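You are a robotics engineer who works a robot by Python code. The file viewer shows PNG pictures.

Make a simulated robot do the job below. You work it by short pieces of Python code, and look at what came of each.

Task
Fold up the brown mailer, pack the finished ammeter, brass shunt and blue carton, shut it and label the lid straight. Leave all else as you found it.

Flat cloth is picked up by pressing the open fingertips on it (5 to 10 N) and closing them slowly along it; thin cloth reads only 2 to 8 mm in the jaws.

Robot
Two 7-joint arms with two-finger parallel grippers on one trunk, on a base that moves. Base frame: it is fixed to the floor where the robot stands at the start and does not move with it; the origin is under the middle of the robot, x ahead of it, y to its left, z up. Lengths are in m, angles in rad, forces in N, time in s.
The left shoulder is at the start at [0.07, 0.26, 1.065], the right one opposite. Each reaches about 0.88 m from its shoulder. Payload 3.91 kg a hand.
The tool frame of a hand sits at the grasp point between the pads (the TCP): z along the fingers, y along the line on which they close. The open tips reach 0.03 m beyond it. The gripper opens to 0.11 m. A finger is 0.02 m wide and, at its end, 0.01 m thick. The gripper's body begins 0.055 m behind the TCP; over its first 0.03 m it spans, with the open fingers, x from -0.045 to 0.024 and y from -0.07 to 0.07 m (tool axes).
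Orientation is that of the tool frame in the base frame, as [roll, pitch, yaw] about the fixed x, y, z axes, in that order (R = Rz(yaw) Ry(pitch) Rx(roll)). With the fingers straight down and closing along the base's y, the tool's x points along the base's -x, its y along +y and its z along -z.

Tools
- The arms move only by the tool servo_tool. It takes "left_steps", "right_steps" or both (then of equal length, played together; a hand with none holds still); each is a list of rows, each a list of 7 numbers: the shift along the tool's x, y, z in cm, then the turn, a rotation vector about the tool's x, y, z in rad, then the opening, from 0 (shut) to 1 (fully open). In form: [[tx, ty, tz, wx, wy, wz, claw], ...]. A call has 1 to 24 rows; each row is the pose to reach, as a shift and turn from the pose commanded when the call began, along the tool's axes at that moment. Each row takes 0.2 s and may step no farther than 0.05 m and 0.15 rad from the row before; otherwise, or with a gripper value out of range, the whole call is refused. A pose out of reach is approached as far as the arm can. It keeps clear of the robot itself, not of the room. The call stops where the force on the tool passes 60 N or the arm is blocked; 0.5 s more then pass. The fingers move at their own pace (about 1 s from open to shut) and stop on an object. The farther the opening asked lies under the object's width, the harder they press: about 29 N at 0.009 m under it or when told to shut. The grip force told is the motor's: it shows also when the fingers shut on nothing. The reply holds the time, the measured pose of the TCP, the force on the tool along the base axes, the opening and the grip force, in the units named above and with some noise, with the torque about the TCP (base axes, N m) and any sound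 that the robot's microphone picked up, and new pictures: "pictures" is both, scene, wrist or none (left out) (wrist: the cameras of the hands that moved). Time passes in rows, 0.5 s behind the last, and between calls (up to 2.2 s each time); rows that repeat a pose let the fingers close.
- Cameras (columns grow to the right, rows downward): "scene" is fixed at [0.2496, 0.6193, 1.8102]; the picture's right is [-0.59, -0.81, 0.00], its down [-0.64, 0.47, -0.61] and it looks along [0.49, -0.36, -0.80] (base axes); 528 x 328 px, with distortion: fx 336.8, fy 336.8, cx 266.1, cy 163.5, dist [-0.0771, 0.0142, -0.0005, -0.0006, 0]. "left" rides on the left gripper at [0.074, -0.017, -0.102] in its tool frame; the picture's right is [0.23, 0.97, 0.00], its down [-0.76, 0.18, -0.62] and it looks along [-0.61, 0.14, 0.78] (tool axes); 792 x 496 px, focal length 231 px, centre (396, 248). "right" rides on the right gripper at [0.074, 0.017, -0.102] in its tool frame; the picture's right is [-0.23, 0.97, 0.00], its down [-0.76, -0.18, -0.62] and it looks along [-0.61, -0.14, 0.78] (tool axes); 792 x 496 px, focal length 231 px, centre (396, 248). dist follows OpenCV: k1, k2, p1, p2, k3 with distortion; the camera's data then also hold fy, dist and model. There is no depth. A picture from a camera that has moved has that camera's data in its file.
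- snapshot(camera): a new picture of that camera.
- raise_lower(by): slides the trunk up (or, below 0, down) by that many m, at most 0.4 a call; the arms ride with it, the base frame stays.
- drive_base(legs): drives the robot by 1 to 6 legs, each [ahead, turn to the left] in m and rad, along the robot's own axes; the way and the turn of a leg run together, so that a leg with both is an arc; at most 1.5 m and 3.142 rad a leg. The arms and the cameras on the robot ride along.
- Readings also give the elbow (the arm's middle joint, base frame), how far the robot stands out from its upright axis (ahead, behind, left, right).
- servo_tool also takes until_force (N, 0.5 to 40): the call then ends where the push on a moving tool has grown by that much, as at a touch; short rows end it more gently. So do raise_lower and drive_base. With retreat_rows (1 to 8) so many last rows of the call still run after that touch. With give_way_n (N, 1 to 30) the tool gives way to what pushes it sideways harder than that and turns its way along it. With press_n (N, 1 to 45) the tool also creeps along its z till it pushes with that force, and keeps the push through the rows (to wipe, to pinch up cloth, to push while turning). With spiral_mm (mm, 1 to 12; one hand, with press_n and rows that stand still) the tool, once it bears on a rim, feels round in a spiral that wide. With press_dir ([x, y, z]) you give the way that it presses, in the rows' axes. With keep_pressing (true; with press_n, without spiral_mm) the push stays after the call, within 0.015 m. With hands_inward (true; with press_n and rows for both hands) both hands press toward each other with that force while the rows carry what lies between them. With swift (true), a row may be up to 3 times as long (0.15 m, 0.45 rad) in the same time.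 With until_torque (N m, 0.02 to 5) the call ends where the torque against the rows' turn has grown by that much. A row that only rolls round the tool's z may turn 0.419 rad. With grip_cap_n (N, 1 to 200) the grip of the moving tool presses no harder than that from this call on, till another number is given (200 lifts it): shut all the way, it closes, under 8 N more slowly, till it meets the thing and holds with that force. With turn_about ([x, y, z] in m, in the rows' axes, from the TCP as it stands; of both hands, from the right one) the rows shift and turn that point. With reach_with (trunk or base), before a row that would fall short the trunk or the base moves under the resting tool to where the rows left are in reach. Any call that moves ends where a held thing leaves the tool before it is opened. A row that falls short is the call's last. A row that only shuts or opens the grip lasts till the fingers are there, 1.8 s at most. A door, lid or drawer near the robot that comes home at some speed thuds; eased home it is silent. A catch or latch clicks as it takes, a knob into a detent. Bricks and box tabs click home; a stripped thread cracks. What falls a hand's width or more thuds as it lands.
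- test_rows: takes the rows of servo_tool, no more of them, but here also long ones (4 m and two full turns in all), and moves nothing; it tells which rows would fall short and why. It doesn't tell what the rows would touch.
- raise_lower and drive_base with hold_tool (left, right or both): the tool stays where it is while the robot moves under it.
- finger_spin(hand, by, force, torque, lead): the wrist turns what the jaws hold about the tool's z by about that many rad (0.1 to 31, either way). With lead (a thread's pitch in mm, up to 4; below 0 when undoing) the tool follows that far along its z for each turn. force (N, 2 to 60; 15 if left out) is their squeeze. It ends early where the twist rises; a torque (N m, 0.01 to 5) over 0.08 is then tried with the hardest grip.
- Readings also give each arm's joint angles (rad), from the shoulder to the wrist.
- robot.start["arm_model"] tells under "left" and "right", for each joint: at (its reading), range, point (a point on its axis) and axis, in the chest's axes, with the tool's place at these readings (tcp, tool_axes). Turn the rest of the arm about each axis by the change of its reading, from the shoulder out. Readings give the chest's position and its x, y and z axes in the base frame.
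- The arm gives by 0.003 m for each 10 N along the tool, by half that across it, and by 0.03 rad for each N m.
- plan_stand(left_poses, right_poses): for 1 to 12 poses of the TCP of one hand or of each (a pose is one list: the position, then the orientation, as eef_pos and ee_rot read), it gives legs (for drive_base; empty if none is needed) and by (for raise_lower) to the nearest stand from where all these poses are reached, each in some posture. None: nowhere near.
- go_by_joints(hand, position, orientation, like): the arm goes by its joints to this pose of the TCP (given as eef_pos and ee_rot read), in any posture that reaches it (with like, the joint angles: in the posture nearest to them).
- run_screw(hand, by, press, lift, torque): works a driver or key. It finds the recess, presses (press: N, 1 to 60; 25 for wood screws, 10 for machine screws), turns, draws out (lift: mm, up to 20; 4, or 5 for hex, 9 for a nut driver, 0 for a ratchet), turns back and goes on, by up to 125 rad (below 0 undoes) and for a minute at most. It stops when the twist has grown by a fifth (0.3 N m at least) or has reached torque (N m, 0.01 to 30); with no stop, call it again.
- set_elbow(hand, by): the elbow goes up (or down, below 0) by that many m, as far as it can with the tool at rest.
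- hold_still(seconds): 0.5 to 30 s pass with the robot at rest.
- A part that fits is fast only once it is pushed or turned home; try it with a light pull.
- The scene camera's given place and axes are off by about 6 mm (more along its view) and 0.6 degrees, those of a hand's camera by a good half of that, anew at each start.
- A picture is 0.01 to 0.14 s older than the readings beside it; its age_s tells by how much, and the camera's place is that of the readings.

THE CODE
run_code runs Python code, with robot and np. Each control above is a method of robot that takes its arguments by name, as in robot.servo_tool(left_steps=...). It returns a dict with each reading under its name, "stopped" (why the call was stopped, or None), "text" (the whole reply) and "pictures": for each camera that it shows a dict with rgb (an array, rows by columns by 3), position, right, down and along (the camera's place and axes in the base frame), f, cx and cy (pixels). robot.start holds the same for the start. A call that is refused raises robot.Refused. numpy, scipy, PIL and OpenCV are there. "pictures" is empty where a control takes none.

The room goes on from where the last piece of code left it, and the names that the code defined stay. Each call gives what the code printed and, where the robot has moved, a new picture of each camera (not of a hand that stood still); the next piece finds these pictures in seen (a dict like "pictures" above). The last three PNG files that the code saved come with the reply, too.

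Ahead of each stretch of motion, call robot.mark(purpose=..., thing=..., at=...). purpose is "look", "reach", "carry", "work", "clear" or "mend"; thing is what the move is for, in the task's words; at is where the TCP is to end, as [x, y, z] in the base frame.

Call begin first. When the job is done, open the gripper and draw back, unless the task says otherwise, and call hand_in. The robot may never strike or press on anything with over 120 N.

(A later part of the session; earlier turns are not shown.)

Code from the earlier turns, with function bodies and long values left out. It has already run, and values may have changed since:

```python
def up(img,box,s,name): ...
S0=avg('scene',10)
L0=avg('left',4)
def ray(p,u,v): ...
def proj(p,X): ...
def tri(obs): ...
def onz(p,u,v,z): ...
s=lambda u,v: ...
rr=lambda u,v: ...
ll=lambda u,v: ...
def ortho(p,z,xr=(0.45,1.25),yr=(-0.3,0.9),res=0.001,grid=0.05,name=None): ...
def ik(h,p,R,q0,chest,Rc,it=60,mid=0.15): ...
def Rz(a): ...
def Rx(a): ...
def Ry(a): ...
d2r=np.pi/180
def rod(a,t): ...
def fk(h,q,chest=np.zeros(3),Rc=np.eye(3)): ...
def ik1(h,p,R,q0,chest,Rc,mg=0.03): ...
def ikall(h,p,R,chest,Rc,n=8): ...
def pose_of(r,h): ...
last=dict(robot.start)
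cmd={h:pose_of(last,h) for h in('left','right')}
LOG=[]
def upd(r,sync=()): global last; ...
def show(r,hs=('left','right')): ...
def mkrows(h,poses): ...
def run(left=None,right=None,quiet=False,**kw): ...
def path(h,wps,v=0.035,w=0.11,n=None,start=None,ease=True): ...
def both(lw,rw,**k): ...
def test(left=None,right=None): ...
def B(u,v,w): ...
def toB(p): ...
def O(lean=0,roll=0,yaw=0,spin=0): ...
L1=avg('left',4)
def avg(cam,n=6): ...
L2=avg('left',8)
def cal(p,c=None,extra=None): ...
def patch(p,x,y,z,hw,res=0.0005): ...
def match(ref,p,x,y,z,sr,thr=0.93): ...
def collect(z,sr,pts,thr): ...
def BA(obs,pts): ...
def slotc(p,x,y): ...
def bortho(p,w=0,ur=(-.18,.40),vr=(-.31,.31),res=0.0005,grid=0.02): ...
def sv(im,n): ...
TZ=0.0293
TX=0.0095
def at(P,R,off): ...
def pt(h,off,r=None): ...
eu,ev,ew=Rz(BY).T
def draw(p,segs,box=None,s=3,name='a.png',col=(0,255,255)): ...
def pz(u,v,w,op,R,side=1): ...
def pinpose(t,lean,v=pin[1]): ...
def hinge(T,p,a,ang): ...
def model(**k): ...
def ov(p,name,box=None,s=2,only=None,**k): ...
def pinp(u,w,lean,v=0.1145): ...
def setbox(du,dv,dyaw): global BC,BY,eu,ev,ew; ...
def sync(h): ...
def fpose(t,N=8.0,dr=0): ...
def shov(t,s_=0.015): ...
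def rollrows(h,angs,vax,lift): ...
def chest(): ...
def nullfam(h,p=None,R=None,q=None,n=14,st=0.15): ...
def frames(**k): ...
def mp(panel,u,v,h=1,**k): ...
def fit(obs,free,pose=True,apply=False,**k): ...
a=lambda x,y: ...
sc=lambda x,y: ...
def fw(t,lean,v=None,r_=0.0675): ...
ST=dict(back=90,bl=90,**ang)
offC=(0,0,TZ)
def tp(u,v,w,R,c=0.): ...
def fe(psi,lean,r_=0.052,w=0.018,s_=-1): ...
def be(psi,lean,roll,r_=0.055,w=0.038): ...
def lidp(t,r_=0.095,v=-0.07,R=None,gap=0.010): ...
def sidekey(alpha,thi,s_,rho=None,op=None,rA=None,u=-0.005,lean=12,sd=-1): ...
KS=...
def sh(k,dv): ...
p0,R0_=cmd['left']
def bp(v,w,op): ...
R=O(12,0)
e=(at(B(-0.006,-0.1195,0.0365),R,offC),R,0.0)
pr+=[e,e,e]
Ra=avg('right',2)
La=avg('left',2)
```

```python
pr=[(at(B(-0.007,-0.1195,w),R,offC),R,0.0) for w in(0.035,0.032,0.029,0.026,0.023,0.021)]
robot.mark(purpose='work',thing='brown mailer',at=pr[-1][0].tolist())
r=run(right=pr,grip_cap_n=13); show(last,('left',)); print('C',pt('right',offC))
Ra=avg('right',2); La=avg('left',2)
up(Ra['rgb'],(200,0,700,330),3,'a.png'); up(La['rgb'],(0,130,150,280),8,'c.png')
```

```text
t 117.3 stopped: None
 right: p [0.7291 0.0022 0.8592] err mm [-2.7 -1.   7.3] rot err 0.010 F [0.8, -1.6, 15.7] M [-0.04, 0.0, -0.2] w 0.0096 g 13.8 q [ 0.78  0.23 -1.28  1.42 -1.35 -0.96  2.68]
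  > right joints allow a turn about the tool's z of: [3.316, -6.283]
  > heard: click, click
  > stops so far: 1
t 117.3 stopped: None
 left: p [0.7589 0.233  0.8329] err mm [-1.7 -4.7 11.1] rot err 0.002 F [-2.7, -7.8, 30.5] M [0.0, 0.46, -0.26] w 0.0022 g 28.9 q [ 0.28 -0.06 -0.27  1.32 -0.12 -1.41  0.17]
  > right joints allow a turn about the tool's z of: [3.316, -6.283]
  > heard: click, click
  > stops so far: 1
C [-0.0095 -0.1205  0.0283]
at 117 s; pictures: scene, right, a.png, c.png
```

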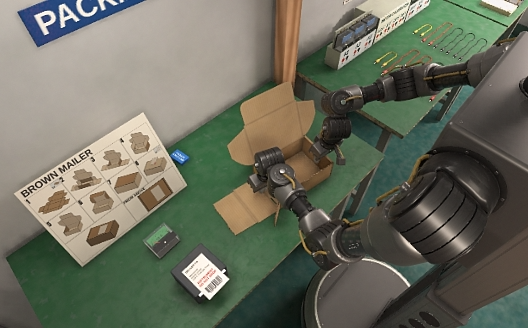

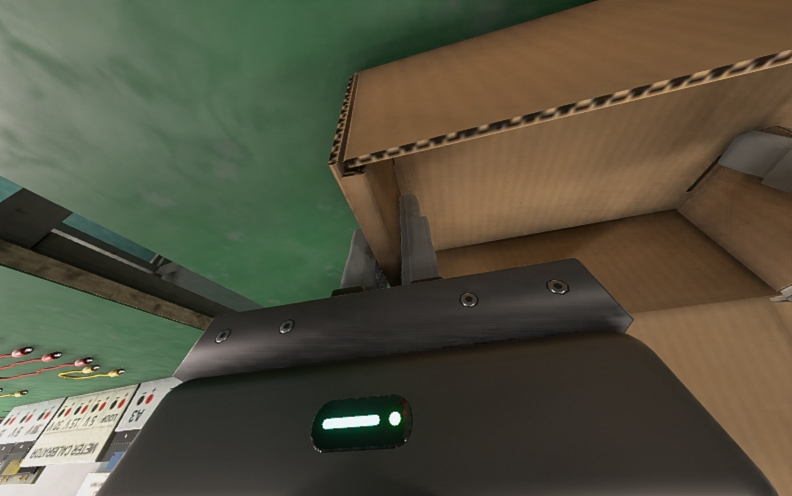

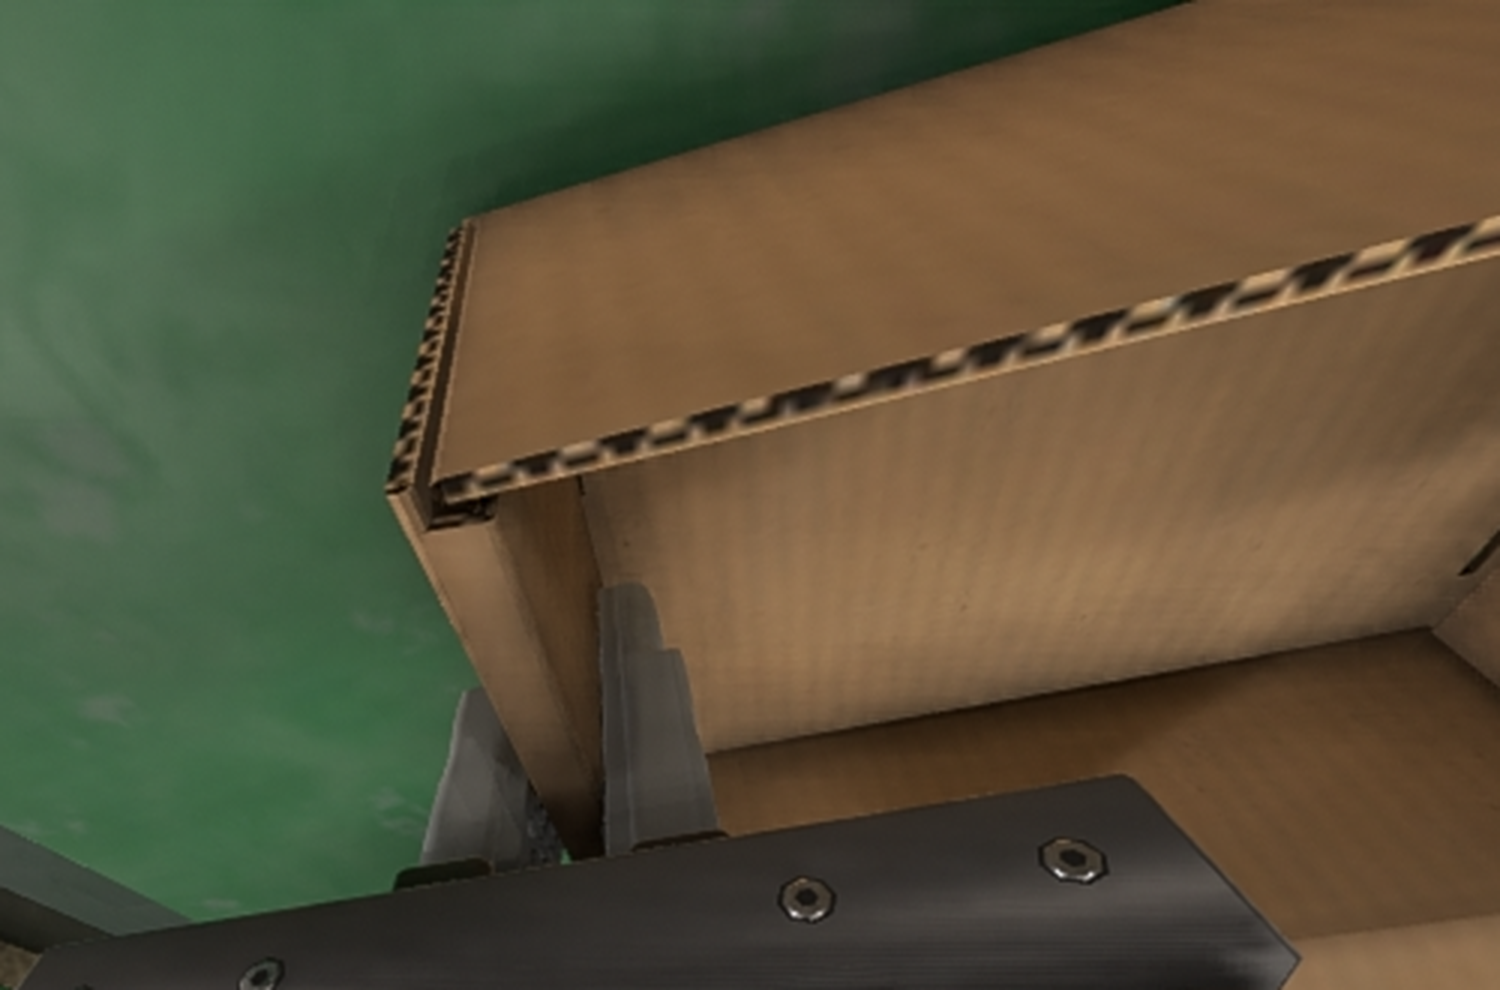

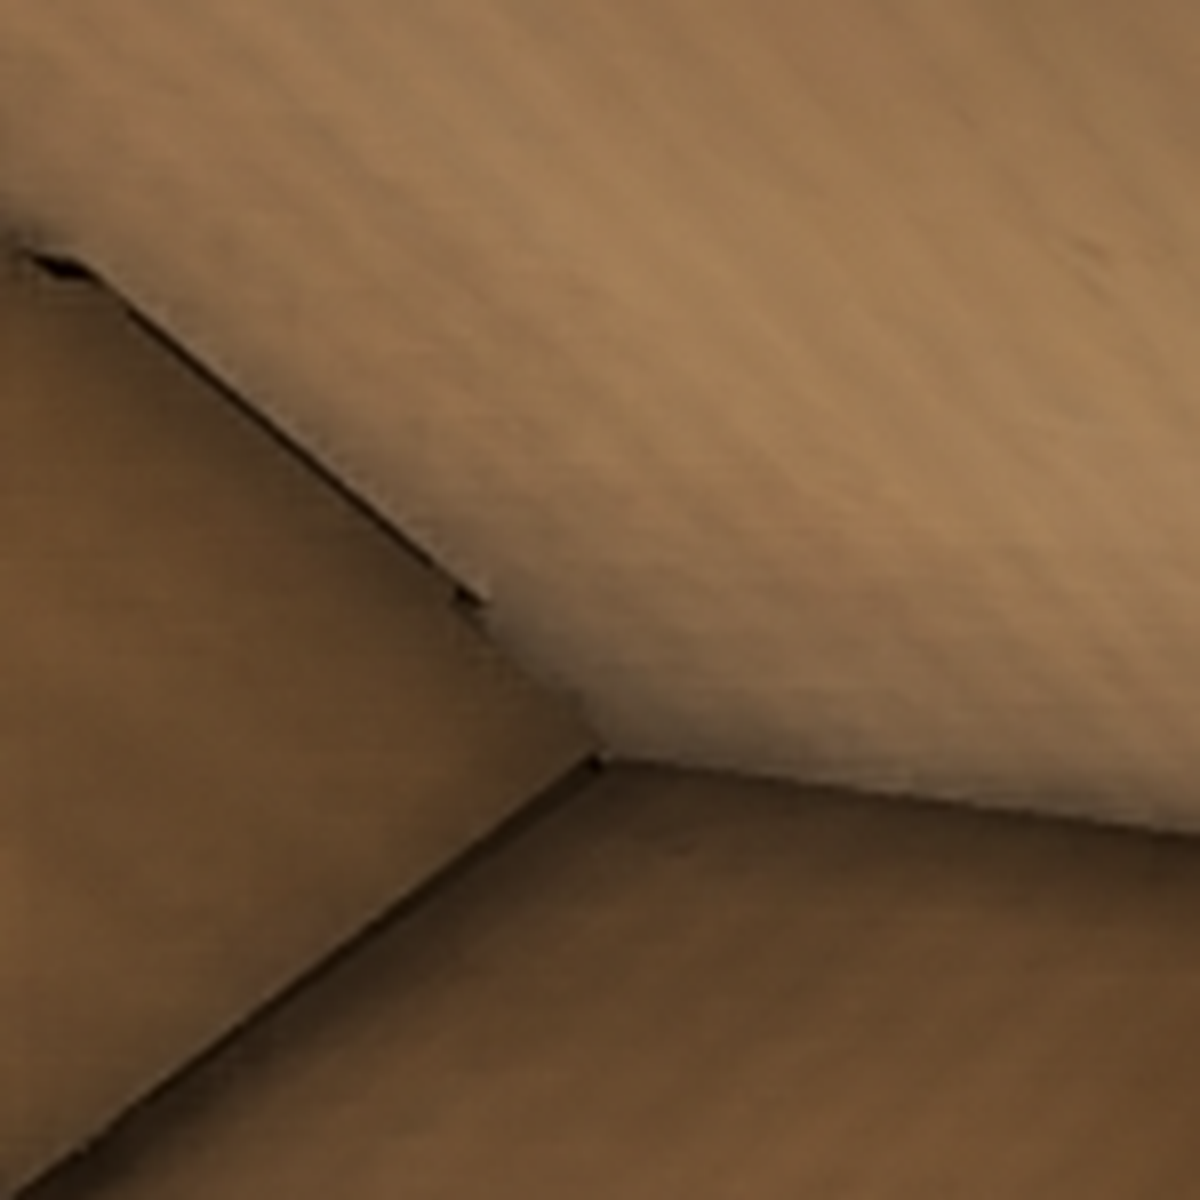

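```python
sv(bortho(cal(La),w=0.0008,ur=(-0.1,.1),vr=(-0.14,0.3),res=0.0003),'a.png')
ov(Ra,'b.png',(200,0,792,330),2.5,**{**ST,'sr':90,'ir':90})
```

```text
at 117 s; pictures: a.png, b.png
```

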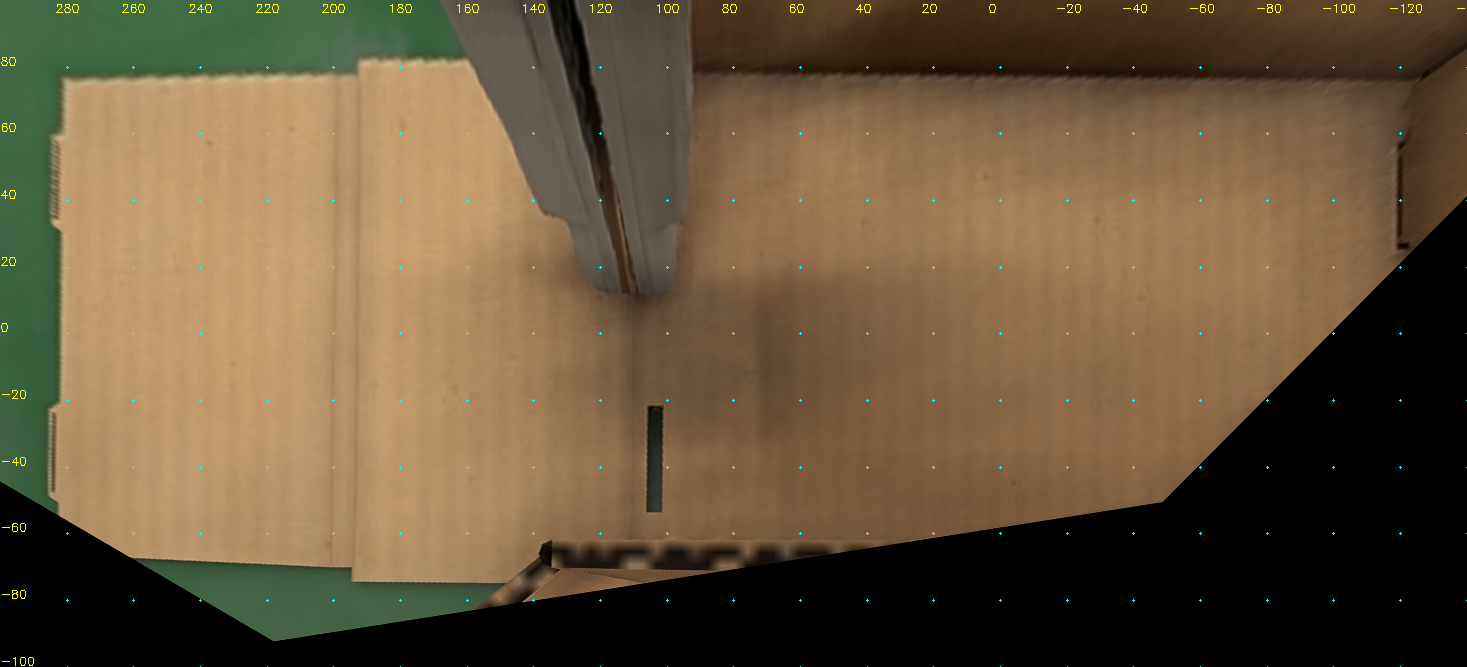

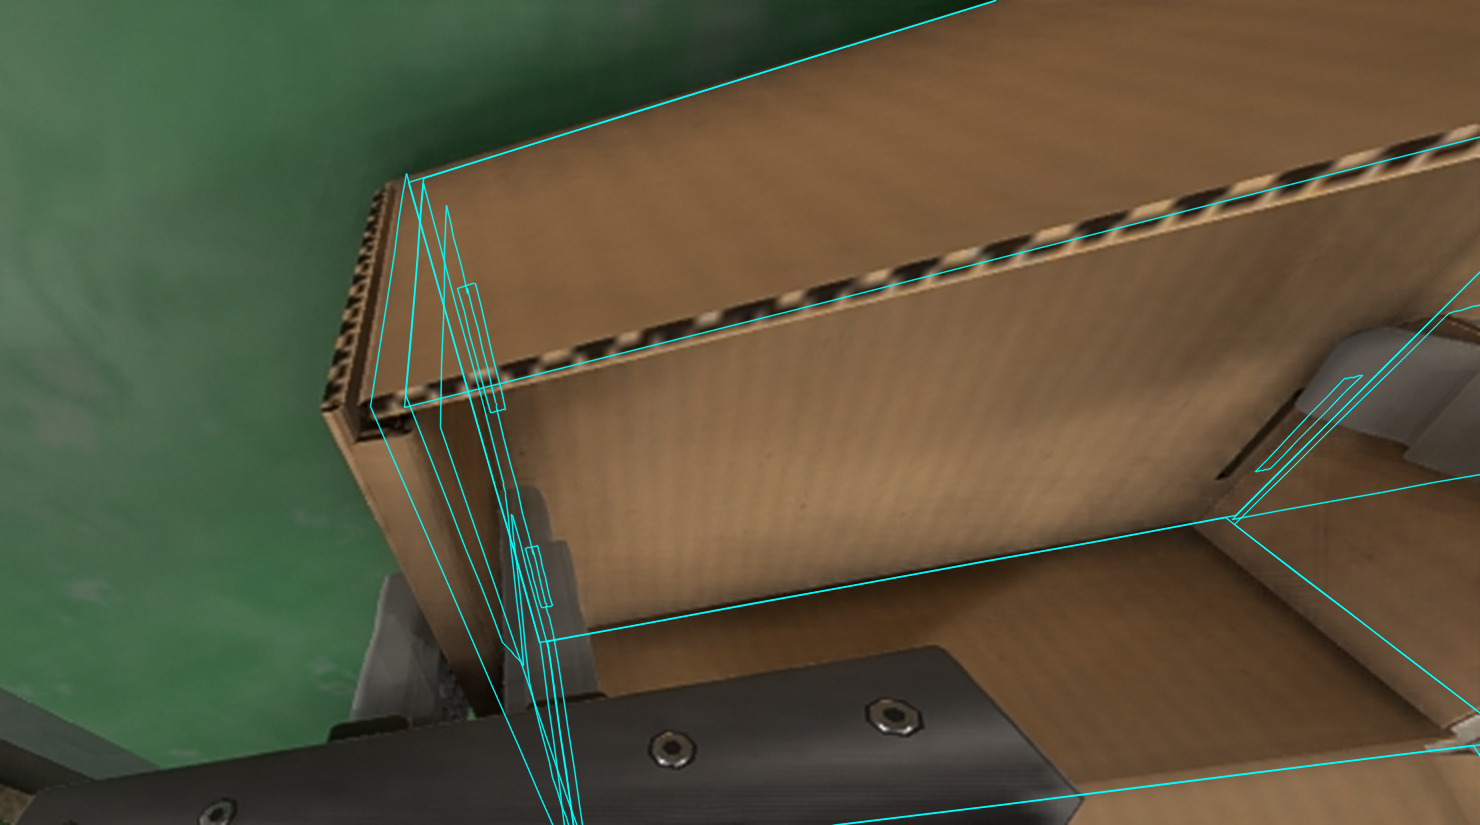

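```python
setbox(0.001,-0.0075,-0.7); ST.update(sr=90,ir=90,orr=90,front=90)
def upd(r,sync=()):
    global last
    last={**last,**{k:v for k,v in r.items() if k!='pictures'}}; LOG.append({k:v for k,v in r.items() if k!='pictures'})
    for h in sync:
        p,R=pose_of(last,h); F=R.T@np.array(last[h+'_wrist_force'])
        if np.linalg.norm(F)<1.8: F=F*0
        cmd[h]=(p-R@(F*np.array([.0004,.0004,.00032])),R)
p0,R0_=cmd['right']
robot.mark(purpose='work',thing='brown mailer',at=p0.tolist())
r=run(right=[(p0,R0_,0.0)]*2,press_n=22,press_dir=(R0_.T@[0,0,-1]).tolist(),keep_pressing=True,grip_cap_n=30)
sync('left'); print(pt('left',offC))
def op_(u,v,w,op,lean): R=O(lean); return (at(B(u,v,w),R,(0,op/2,TZ)),R,op/0.11)   # centre of the outer pad's tip edge
pl=[op_(0.019,0.120,0.004,0.012,10),op_(0.019,0.121,0.012,0.028,12),op_(0.02,0.119,0.02,0.042,14)]
robot.mark(purpose='work',thing='brown mailer',at=pl[-1][0].tolist())
r=run(left=pl); sync('left')
# contact corner: far (+u) corner of the outer pad; put it on the ear's outer face
def earL(phi,s_=0.052,w=0.022,op=0.042,lean=18):
    a=phi*d2r; d=np.array([-np.sin(a),np.cos(a)]); n=np.array([np.cos(a),np.sin(a)]); P_=np.array([0.0765,0.115])+s_*d+0.0015*n
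    R=O(lean); return (at(B(P_[0],P_[1],w+0.003),R,(-TX,op/2,TZ)),R,op/0.11)
pl=[earL(p_,s_=np.interp(p_,[90,168],[0.047,0.056])) for p_ in(100,116,134,150,162,169,169,169,169)]
test(left=pl)
robot.mark(purpose='work',thing='brown mailer',at=pl[-1][0].tolist())
r=run(left=pl)
Ra=avg('right',2); La=avg('left',2); ST.update(bl=168)
ov(Ra,'a.png',(392,0,792,330),3,**ST); ov(La,'b.png',(0,0,792,360),2,**ST)
```

```text
t 117.9 stopped: None
 right: p [0.7292 0.0023 0.8587] err mm [ 0.7 -0.7  6.8] rot err 0.000 F [0.9, -1.8, 20.8] M [-0.14, 0.14, -0.24] w 0.0089 g 29.2 q [ 0.78  0.23 -1.29  1.42 -1.35 -0.96  2.67]
  > right joints allow a turn about the tool's z of: [3.316, -6.283]
  > stops so far: 1
[0.0172 0.1177 0.0019]
t 119.0 stopped: None
 left: p [0.7575 0.2183 0.8454] err mm [-2.4  5.3 -5.3] rot err 0.015 F [0.1, 0.8, -0.1] M [-0.02, 0.0, 0.05] w 0.0421 g 0.1 q [ 0.25 -0.04 -0.38  1.4  -0.03 -1.42  0.25]
  > left joints allow a turn about the tool's z of: [5.76, -1.047]
  > stops so far: 1
every row is in reach
t 120.9 stopped: None
 left: p [0.7928 0.1517 0.8541] err mm [ 0.3 -2.2  1.9] rot err 0.004 F [-0.1, 1.8, 0.1] M [-0.04, 0.01, 0.0] w 0.0421 g 0.1 q [ 0.35 -0.1  -0.55  1.26  0.05 -1.32  0.33]
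  > left joints allow a turn about the tool's z of: [5.934, -0.349]
  > stops so far: 1
at 121 s; pictures: scene, left, a.png, b.png
```

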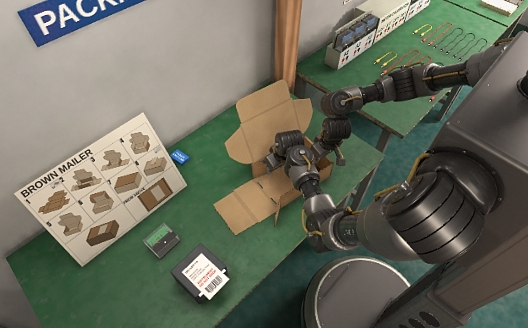

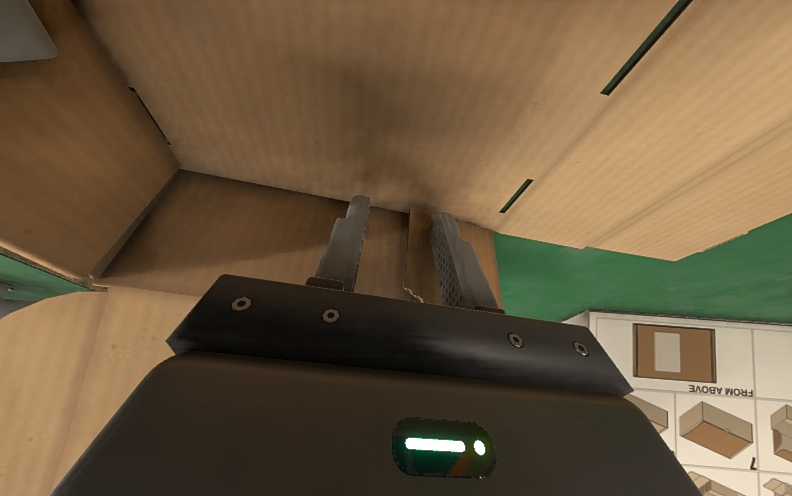

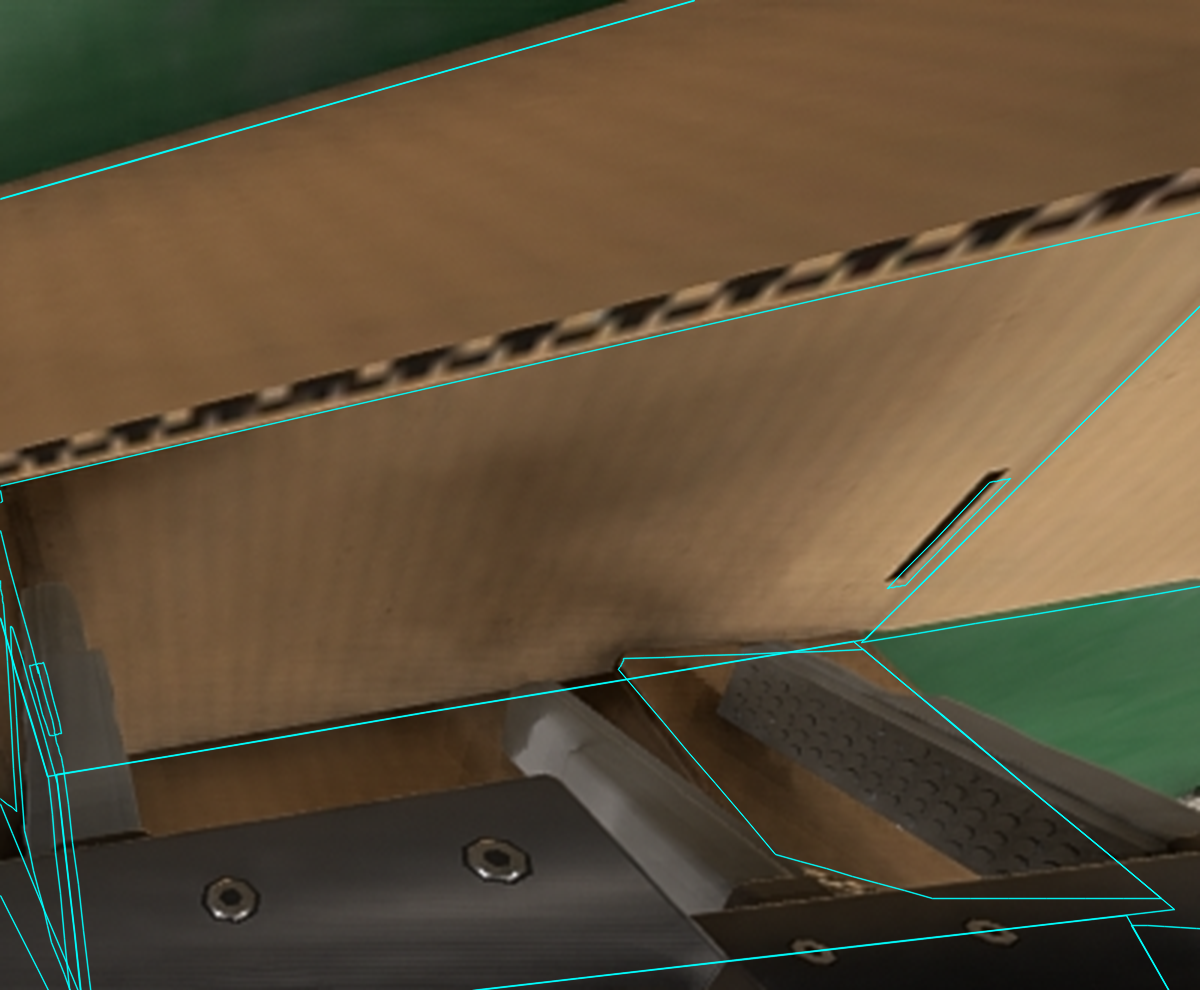

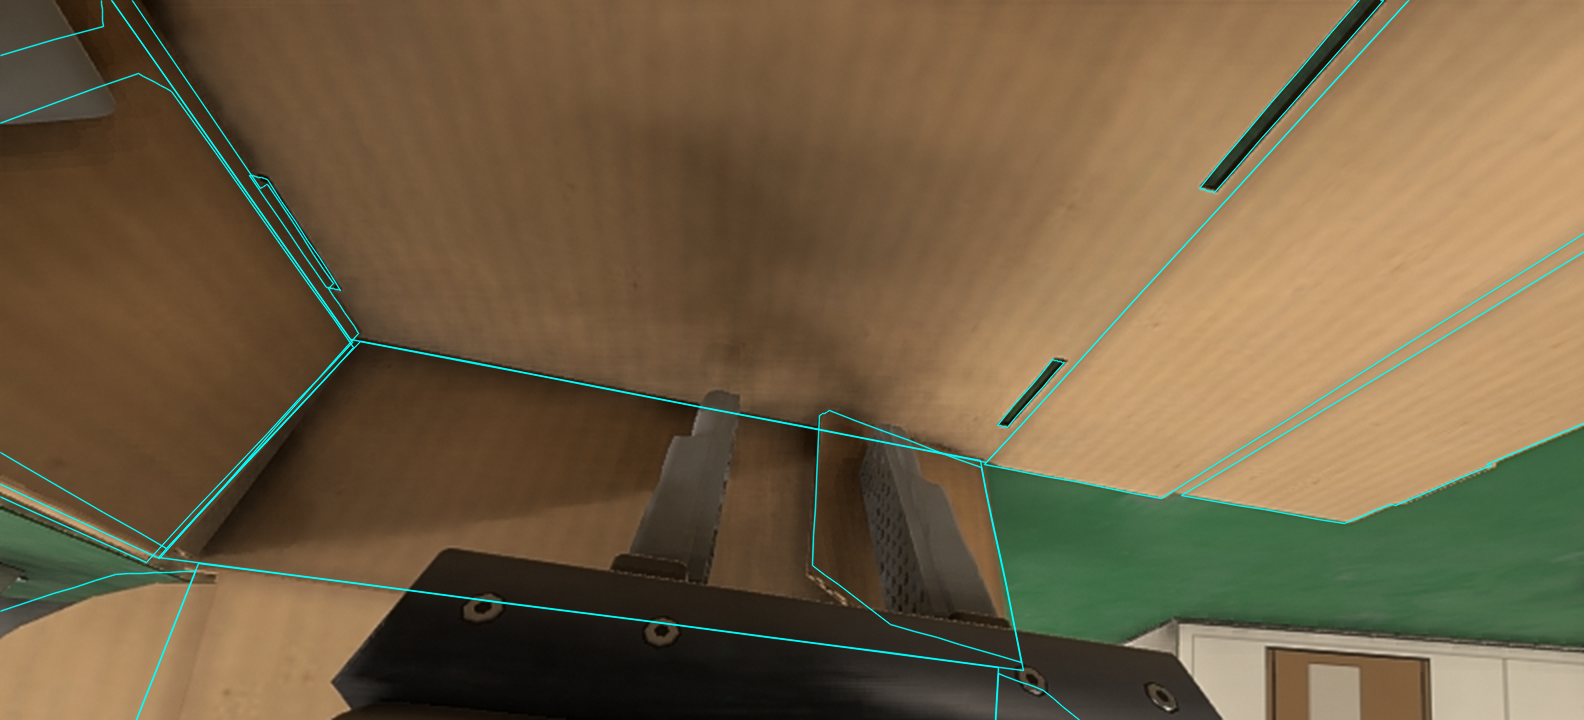

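```python
ST.update(back=85)
pl=[earL(p_,s_=np.interp(p_,[90,168],[0.047,0.056]),w=w_) for p_,w_ in((160,.024),(140,.03),(115,.04))]
wp=[earL(92,0.047,0.06),op_(0.015,0.122,0.098,0.035,16),tp(-0.06,0.12,0.112,O(16),0.05),tp(-0.127,0.125,0.095,O(16)),tp(-0.130,0.128,0.04,O(14))]
pl+=path('left',wp,start=pl[-1],ease=False,v=0.033)
sw=[fe(-68,12,0.054,0.026,1)]+[fe(p_,np.interp(p_,[-40,90,150],[10,8,0]),s_=1) for p_ in(-48,-24,0,24,48,72,96,118,137,149,154,154,154,154)]
test(left=pl+sw)
robot.mark(purpose='reach',thing='brown mailer',at=pl[-1][0].tolist())
r=run(left=pl)
La=avg('left',2); Sa=avg('scene',2); ST.update(bl=90)
ov(La,'a.png',(0,0,792,360),2,**ST); ov(Sa,'b.png',(190,90,350,250),7,**ST)
```

```text
every row is in reach
t 124.4 stopped: None
 left: p [0.6109 0.243  0.8727] err mm [ 0.7 -1.7  2. ] rot err 0.004 F [-0.2, -0.8, -0.8] M [-0.01, -0.03, -0.02] w 0.0 g 22.3 q [-0.12  0.09 -0.36  1.94 -0.03 -1.56  0.22]
  > left joints allow a turn about the tool's z of: [4.014, -3.665]
  > stops so far: 1
at 124 s; pictures: scene, left, a.png, b.png
```

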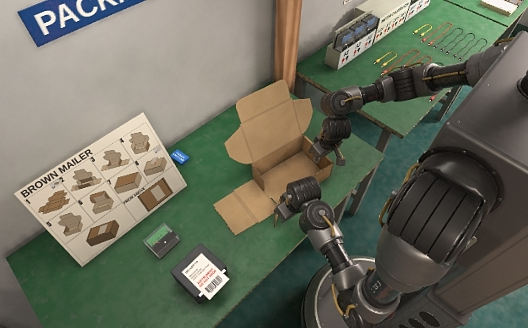

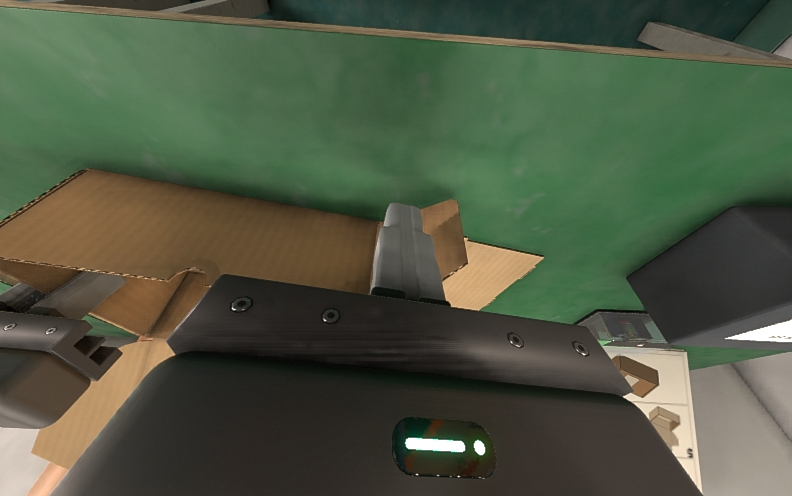

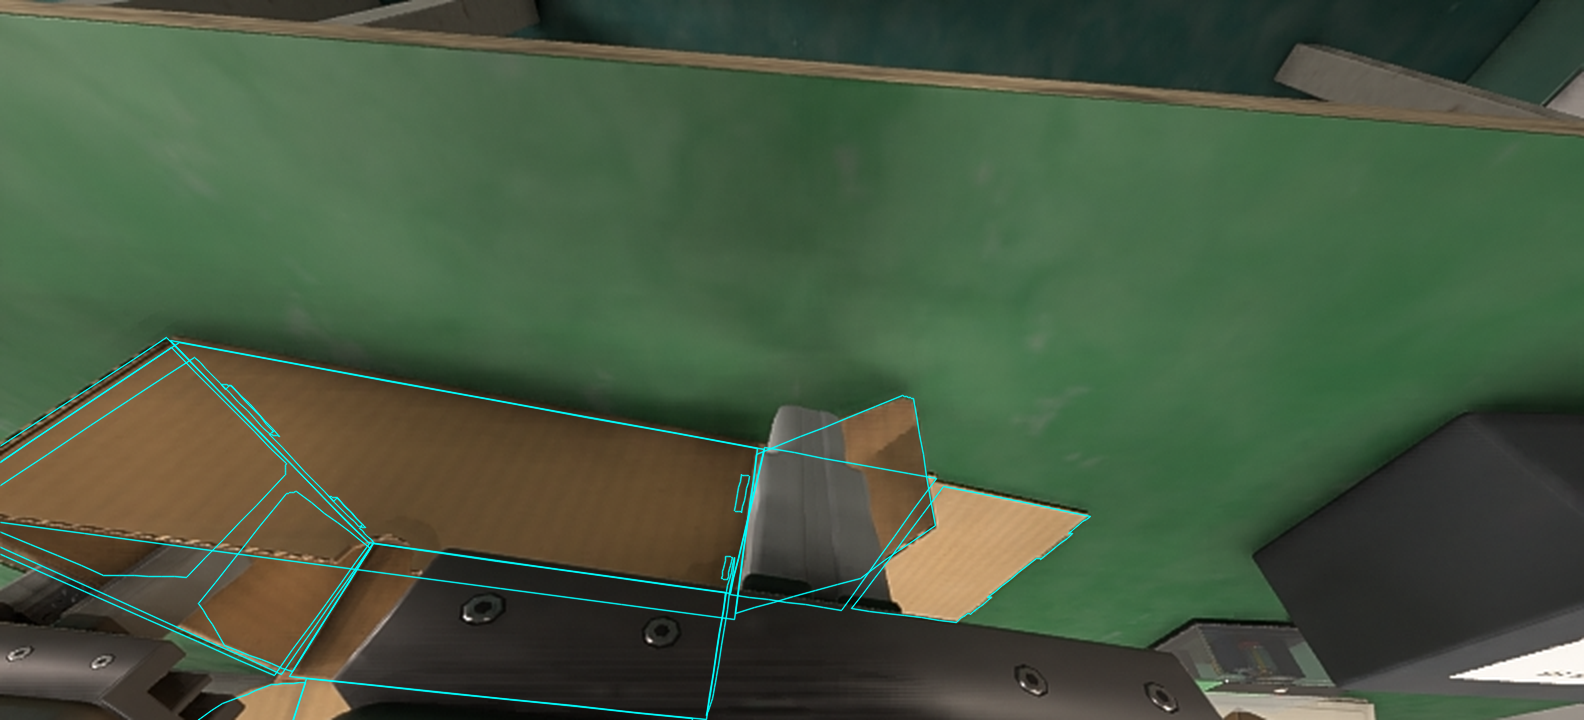

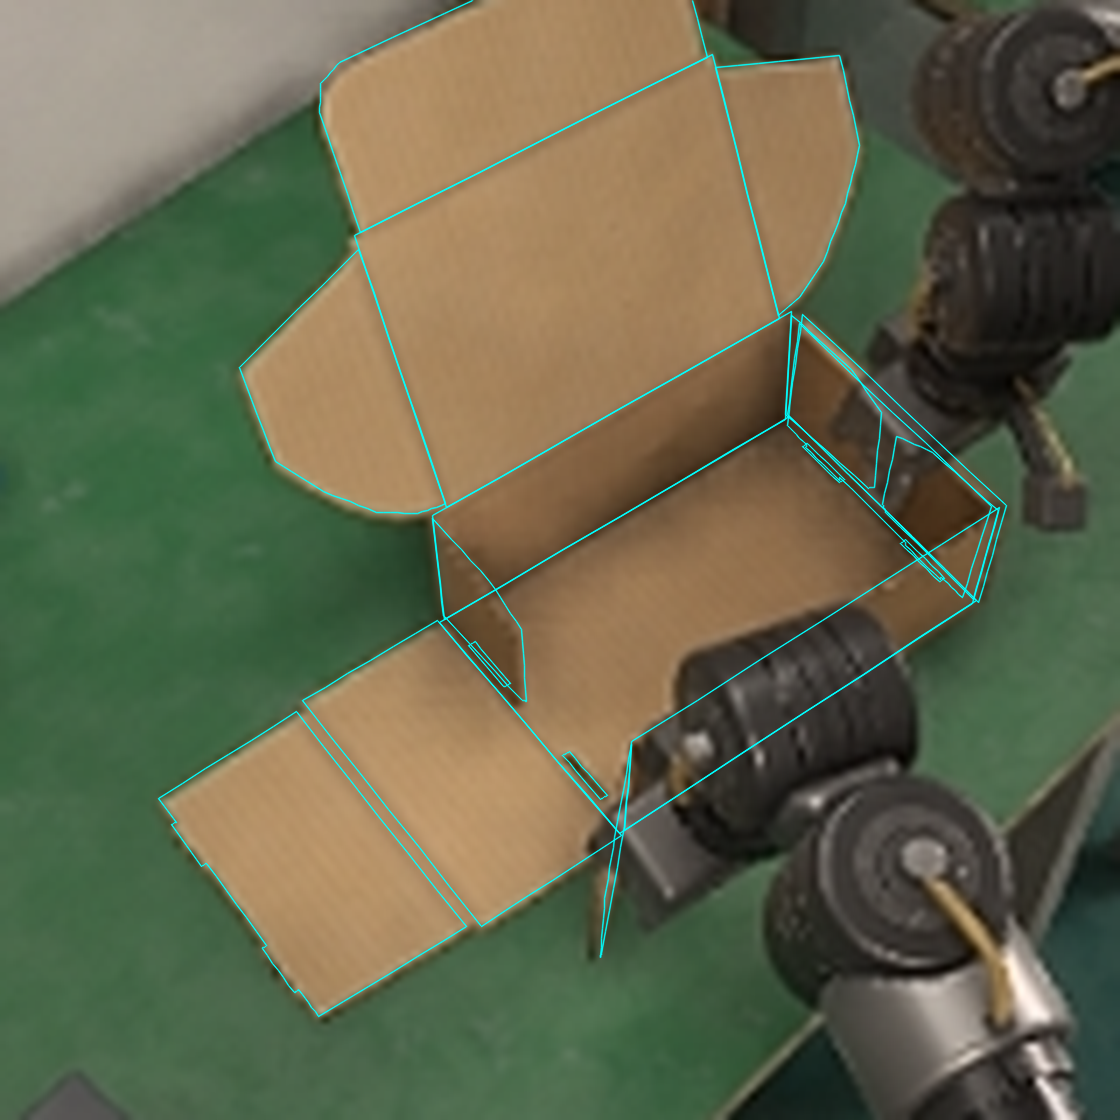

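```python
L3=La
robot.mark(purpose='work',thing='brown mailer',at=sw[-1][0].tolist())
r=run(left=sw)
La=avg('left',2); sv(La['rgb'],'c.png')
up(S0['rgb'],(135,215,245,315),11,'a.png'); up(L1['rgb'],(592,110,792,310),6,'b.png')
```

```text
t 127.5 stopped: None
 left: p [0.6943 0.1837 0.8514] err mm [ 1.4 -0.3  1.8] rot err 0.004 F [1.0, -0.1, -0.6] M [0.03, 0.03, 0.0] w 0.0 g 22.9 q [ 0.2  -0.09 -0.41  1.48  0.02 -1.7   0.23]
  > left joints allow a turn about the tool's z of: [1.92, -3.84]
  > stops so far: 1
at 128 s; pictures: scene, left, c.png, a.png, b.png
```

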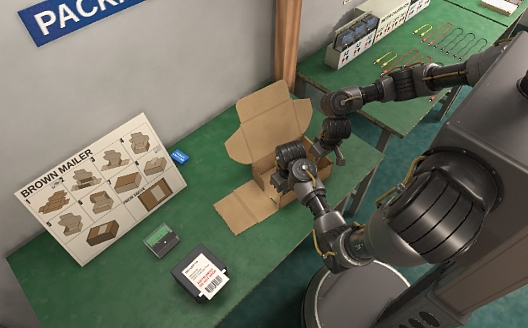

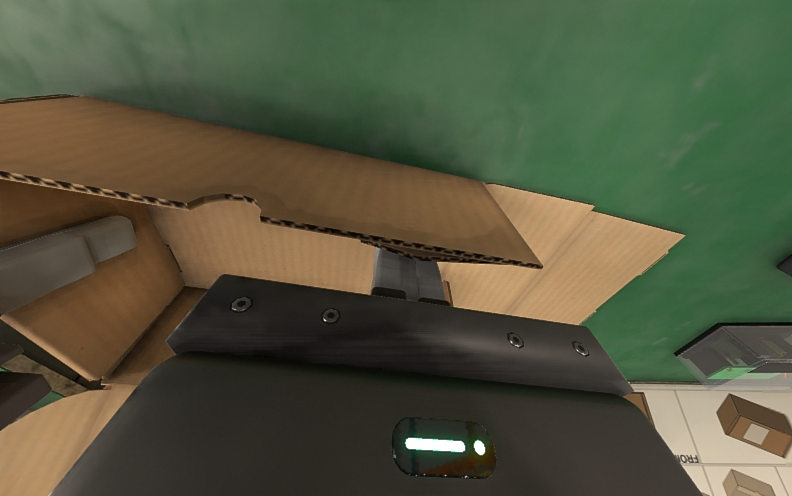

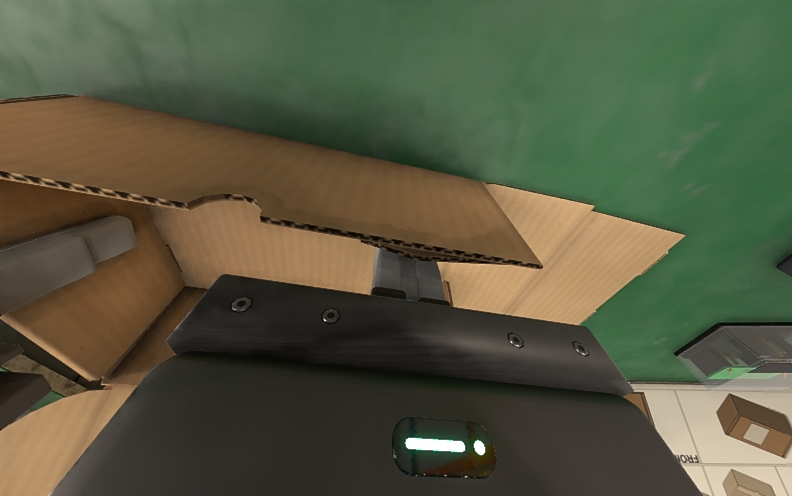

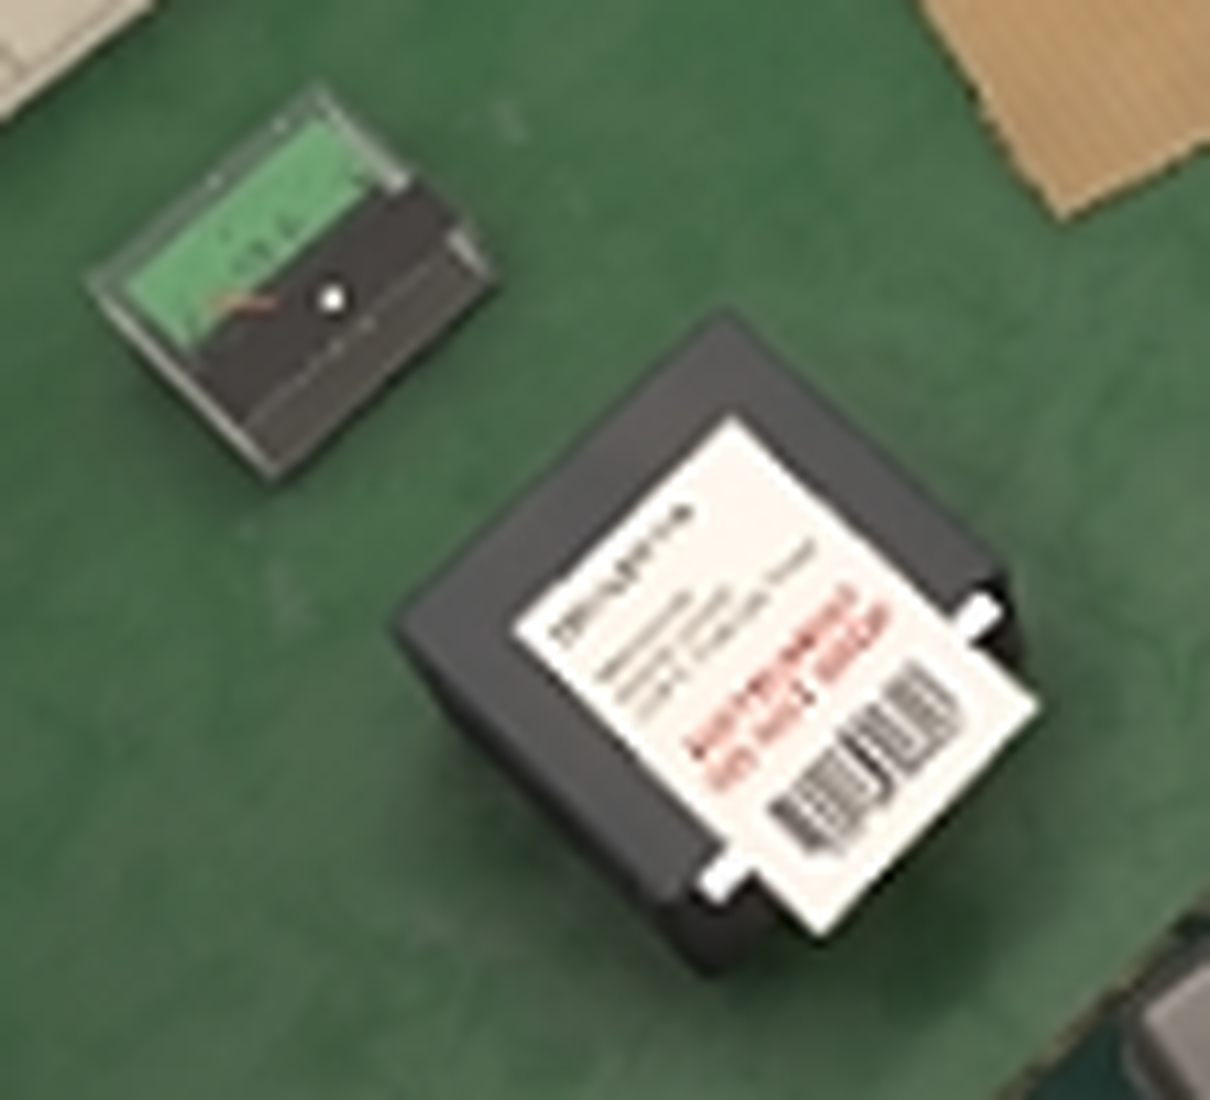

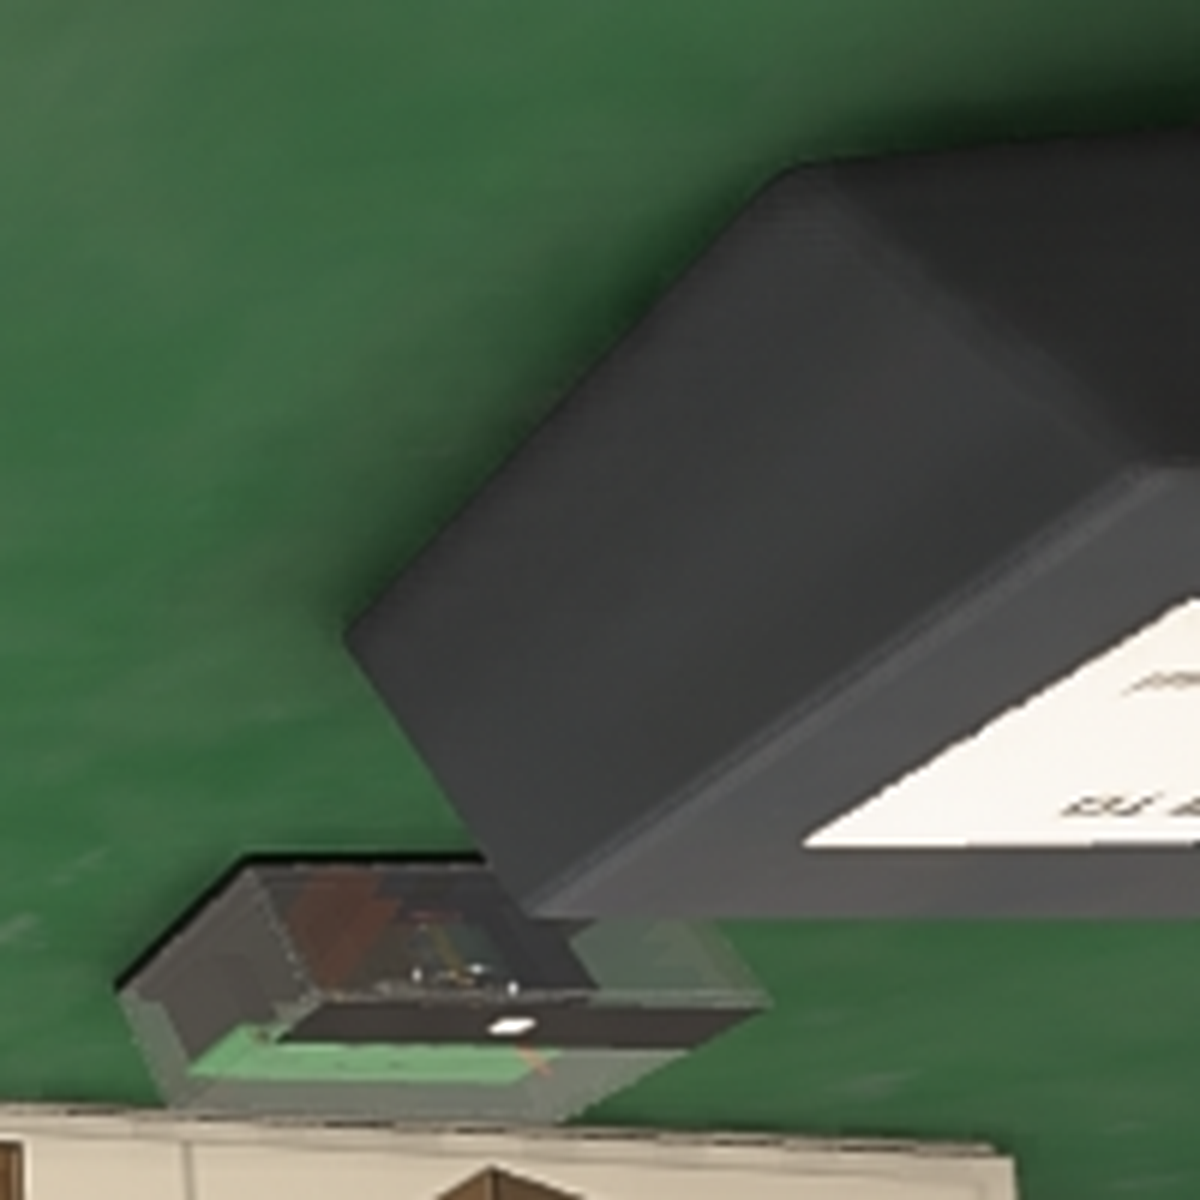

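```python
cS,cL0,cL1,cL2=cal(S0),cal(L0),cal(L1),cal(L2)
s11=lambda x,y:(cS,135+x/11,215+y/11); l6=lambda x,y:(cL1,592+x/6,110+y/6)
print('disp far right top',tri([s11(725,305),l6(522,915)]))
print('disp near right top',tri([s11(1005,568),l6(1140,465)]))
print('disp bottom',onz(*l6(345,635),0.8),onz(*l6(795,165),0.8))
print('label far right',tri([s11(731,415),l6(802,846)]))
print('label near R',tri([s11(1041,706),(cL0,1136/3,160+293/3)]),'near L',tri([s11(820,938),(cL0,1285/3,160+295/3)]))
print('meter near right top',tri([s11(455,225),l6(320,995),(cL2,1368/2,333/2)]))
print('meter near left top',tri([s11(230,435),l6(770,1000)]))
print('meter far right top',tri([s11(316,87),(cL2,1256/2,437/2)]),'far left',tri([s11(85,280),(cL2,1432/2,446/2)]))
print('meter bottom',onz(cL2,1322/2,281/2,.8),onz(cL2,1228/2,388/2,.8),onz(cL2,1528/2,285/2,.8))
```

```text
disp far right top (array([0.6897, 0.5161, 0.8725]), [0.0007, 0.0007])
disp near right top (array([0.5846, 0.4948, 0.8709]), [0.0013, 0.0013])
disp bottom [0.6904 0.5179 0.8   ] [0.5852 0.4971 0.8   ]
label far right (array([0.6603, 0.5312, 0.8751]), [0.0004, 0.0004])
label near R (array([0.5467, 0.5074, 0.8744]), [0.0006, 0.0006]) near L (array([0.5306, 0.583 , 0.8748]), [0.0005, 0.0005])
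meter near right top (array([0.7706, 0.5619, 0.8395]), [0.0008, 0.0015, 0.0015])
meter near left top (array([0.7522, 0.6426, 0.8404]), [0.001, 0.001])
meter far right top (array([0.8334, 0.5747, 0.8413]), [0.0008, 0.0008]) far left (array([0.8149, 0.6556, 0.8432]), [0.0005, 0.0005])
meter bottom [0.7676 0.5591 0.8   ] [0.8346 0.5761 0.8   ] [0.7493 0.6435 0.8   ]
at 128 s; pictures: none, as the robot has not moved
```

```python
sync('left'); sync('right')
b0=[fe(p_,l_,w=w_,s_=1) for p_,w_,l_ in((142,.02,5),(120,.024,11),(92,.03,17))]
wp=[tp(-0.015,0.17,0.05,O(22,-12)),tp(0.005,0.26,0.065,O(16,-30)),tp(0.008,0.308,0.042,O(12,-42))]
pl=b0+path('left',wp,start=b0[-1])
ksl=[sidekey(*k,u=0.0,sd=1) for k in KS]
p3=path('left',[tp(0.006,0.272,0.034,O(12,-44))]+[k[0] for k in ksl],start=pl[-1],v=0.028,w=0.10)
test(left=pl[::2]+p3[::2])
q=np.array(last['left_joint angles'])
for x in (pl+p3)[::2]:
    q,e,m,pts=ik1('left',x[0],x[1],q,*chest()); print(q.round(1),'%.3f'%e,pts[3].round(2),pts[4].round(2),pts[5].round(2))
```

```text
left hand would fall short: row 4, 5, 6, 7, 8, 9, 10, 11, 12, 13, 14, 15, 16, 17 (row 4: the arm would meet the robot's body; short by 0.008 m and 0.017 rad; another posture of the arm reaches the last pose; with reach_with the robot looks for a place from which the rows are in reach)
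[ 0.2 -0.1 -0.5  1.5  0.3 -1.6  0. ] 0.000 [0.38 0.27 1.03] [0.61 0.19 1.03] [0.68 0.19 1.04]
[ 0.2  0.1 -0.4  1.6 -0.8 -1.4  0.9] 0.000 [0.38 0.33 1.03] [0.61 0.29 1.04] [0.66 0.23 1.04]
[ 0.2  0.  -0.   1.6 -1.  -1.3  0.8] 0.000 [0.37 0.31 1.03] [0.6  0.34 1.04] [0.65 0.29 1.05]
[ 0.6  0.7 -1.   1.6 -0.9 -0.5  1.8] 0.000 [0.44 0.53 1.15] [0.65 0.43 1.11] [0.66 0.38 1.05]
[ 0.8  0.8 -1.3  1.3 -0.8  0.   1.8] 0.000 [0.46 0.57 1.21] [0.67 0.51 1.12] [0.69 0.48 1.05]
[ 0.9  0.7 -1.4  0.9 -0.8  0.5  1.6] 0.000 [0.49 0.55 1.21] [0.69 0.56 1.09] [0.71 0.55 1.02]
[ 0.9  0.6 -1.5  0.8 -0.8  0.6  1.6] 0.000 [0.51 0.53 1.2 ] [0.7  0.56 1.07] [0.71 0.55 1.  ]
[ 0.9  0.6 -1.5  0.8 -0.8  0.6  1.6] 0.000 [0.5  0.53 1.2 ] [0.69 0.55 1.06] [0.71 0.54 0.99]
[ 0.9  0.7 -1.4  0.9 -0.8  0.7  1.7] 0.000 [0.49 0.54 1.2 ] [0.69 0.56 1.08] [0.71 0.54 1.  ]
[ 0.8  0.7 -1.3  1.  -0.8  0.8  1.7] 0.000 [0.48 0.54 1.19] [0.68 0.54 1.07] [0.7  0.52 1.  ]
[ 0.8  0.6 -1.3  0.9 -0.8  0.9  1.7] 0.000 [0.49 0.5  1.16] [0.68 0.5  1.03] [0.7  0.47 0.96]
[ 0.7  0.6 -1.2  1.1 -0.8  0.6  1.8] 0.000 [0.48 0.51 1.15] [0.68 0.46 1.04] [0.7  0.43 0.98]
[ 0.7  0.6 -1.2  1.3 -0.8  0.3  1.9] 0.000 [0.48 0.51 1.16] [0.68 0.43 1.08] [0.7  0.39 1.02]
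[ 0.8  0.6 -1.2  1.4 -0.8 -0.   2. ] 0.000 [0.49 0.51 1.17] [0.69 0.4  1.1 ] [0.7  0.35 1.05]
[ 0.8  0.5 -1.3  1.5 -0.9 -0.3  2. ] 0.000 [0.51 0.5  1.18] [0.7  0.36 1.12] [0.7  0.31 1.06]
[ 0.9  0.5 -1.4  1.5 -1.  -0.4  2.1] 0.000 [0.53 0.48 1.18] [0.7  0.33 1.13] [0.7  0.28 1.07]
[ 0.9  0.4 -1.4  1.5 -1.  -0.5  2.2] 0.000 [0.55 0.46 1.18] [0.71 0.3  1.13] [0.7  0.25 1.06]
[ 0.9  0.3 -1.5  1.4 -1.1 -0.6  2.2] 0.000 [0.56 0.44 1.18] [0.72 0.27 1.12] [0.7  0.23 1.06]
at 128 s; pictures: scene
```

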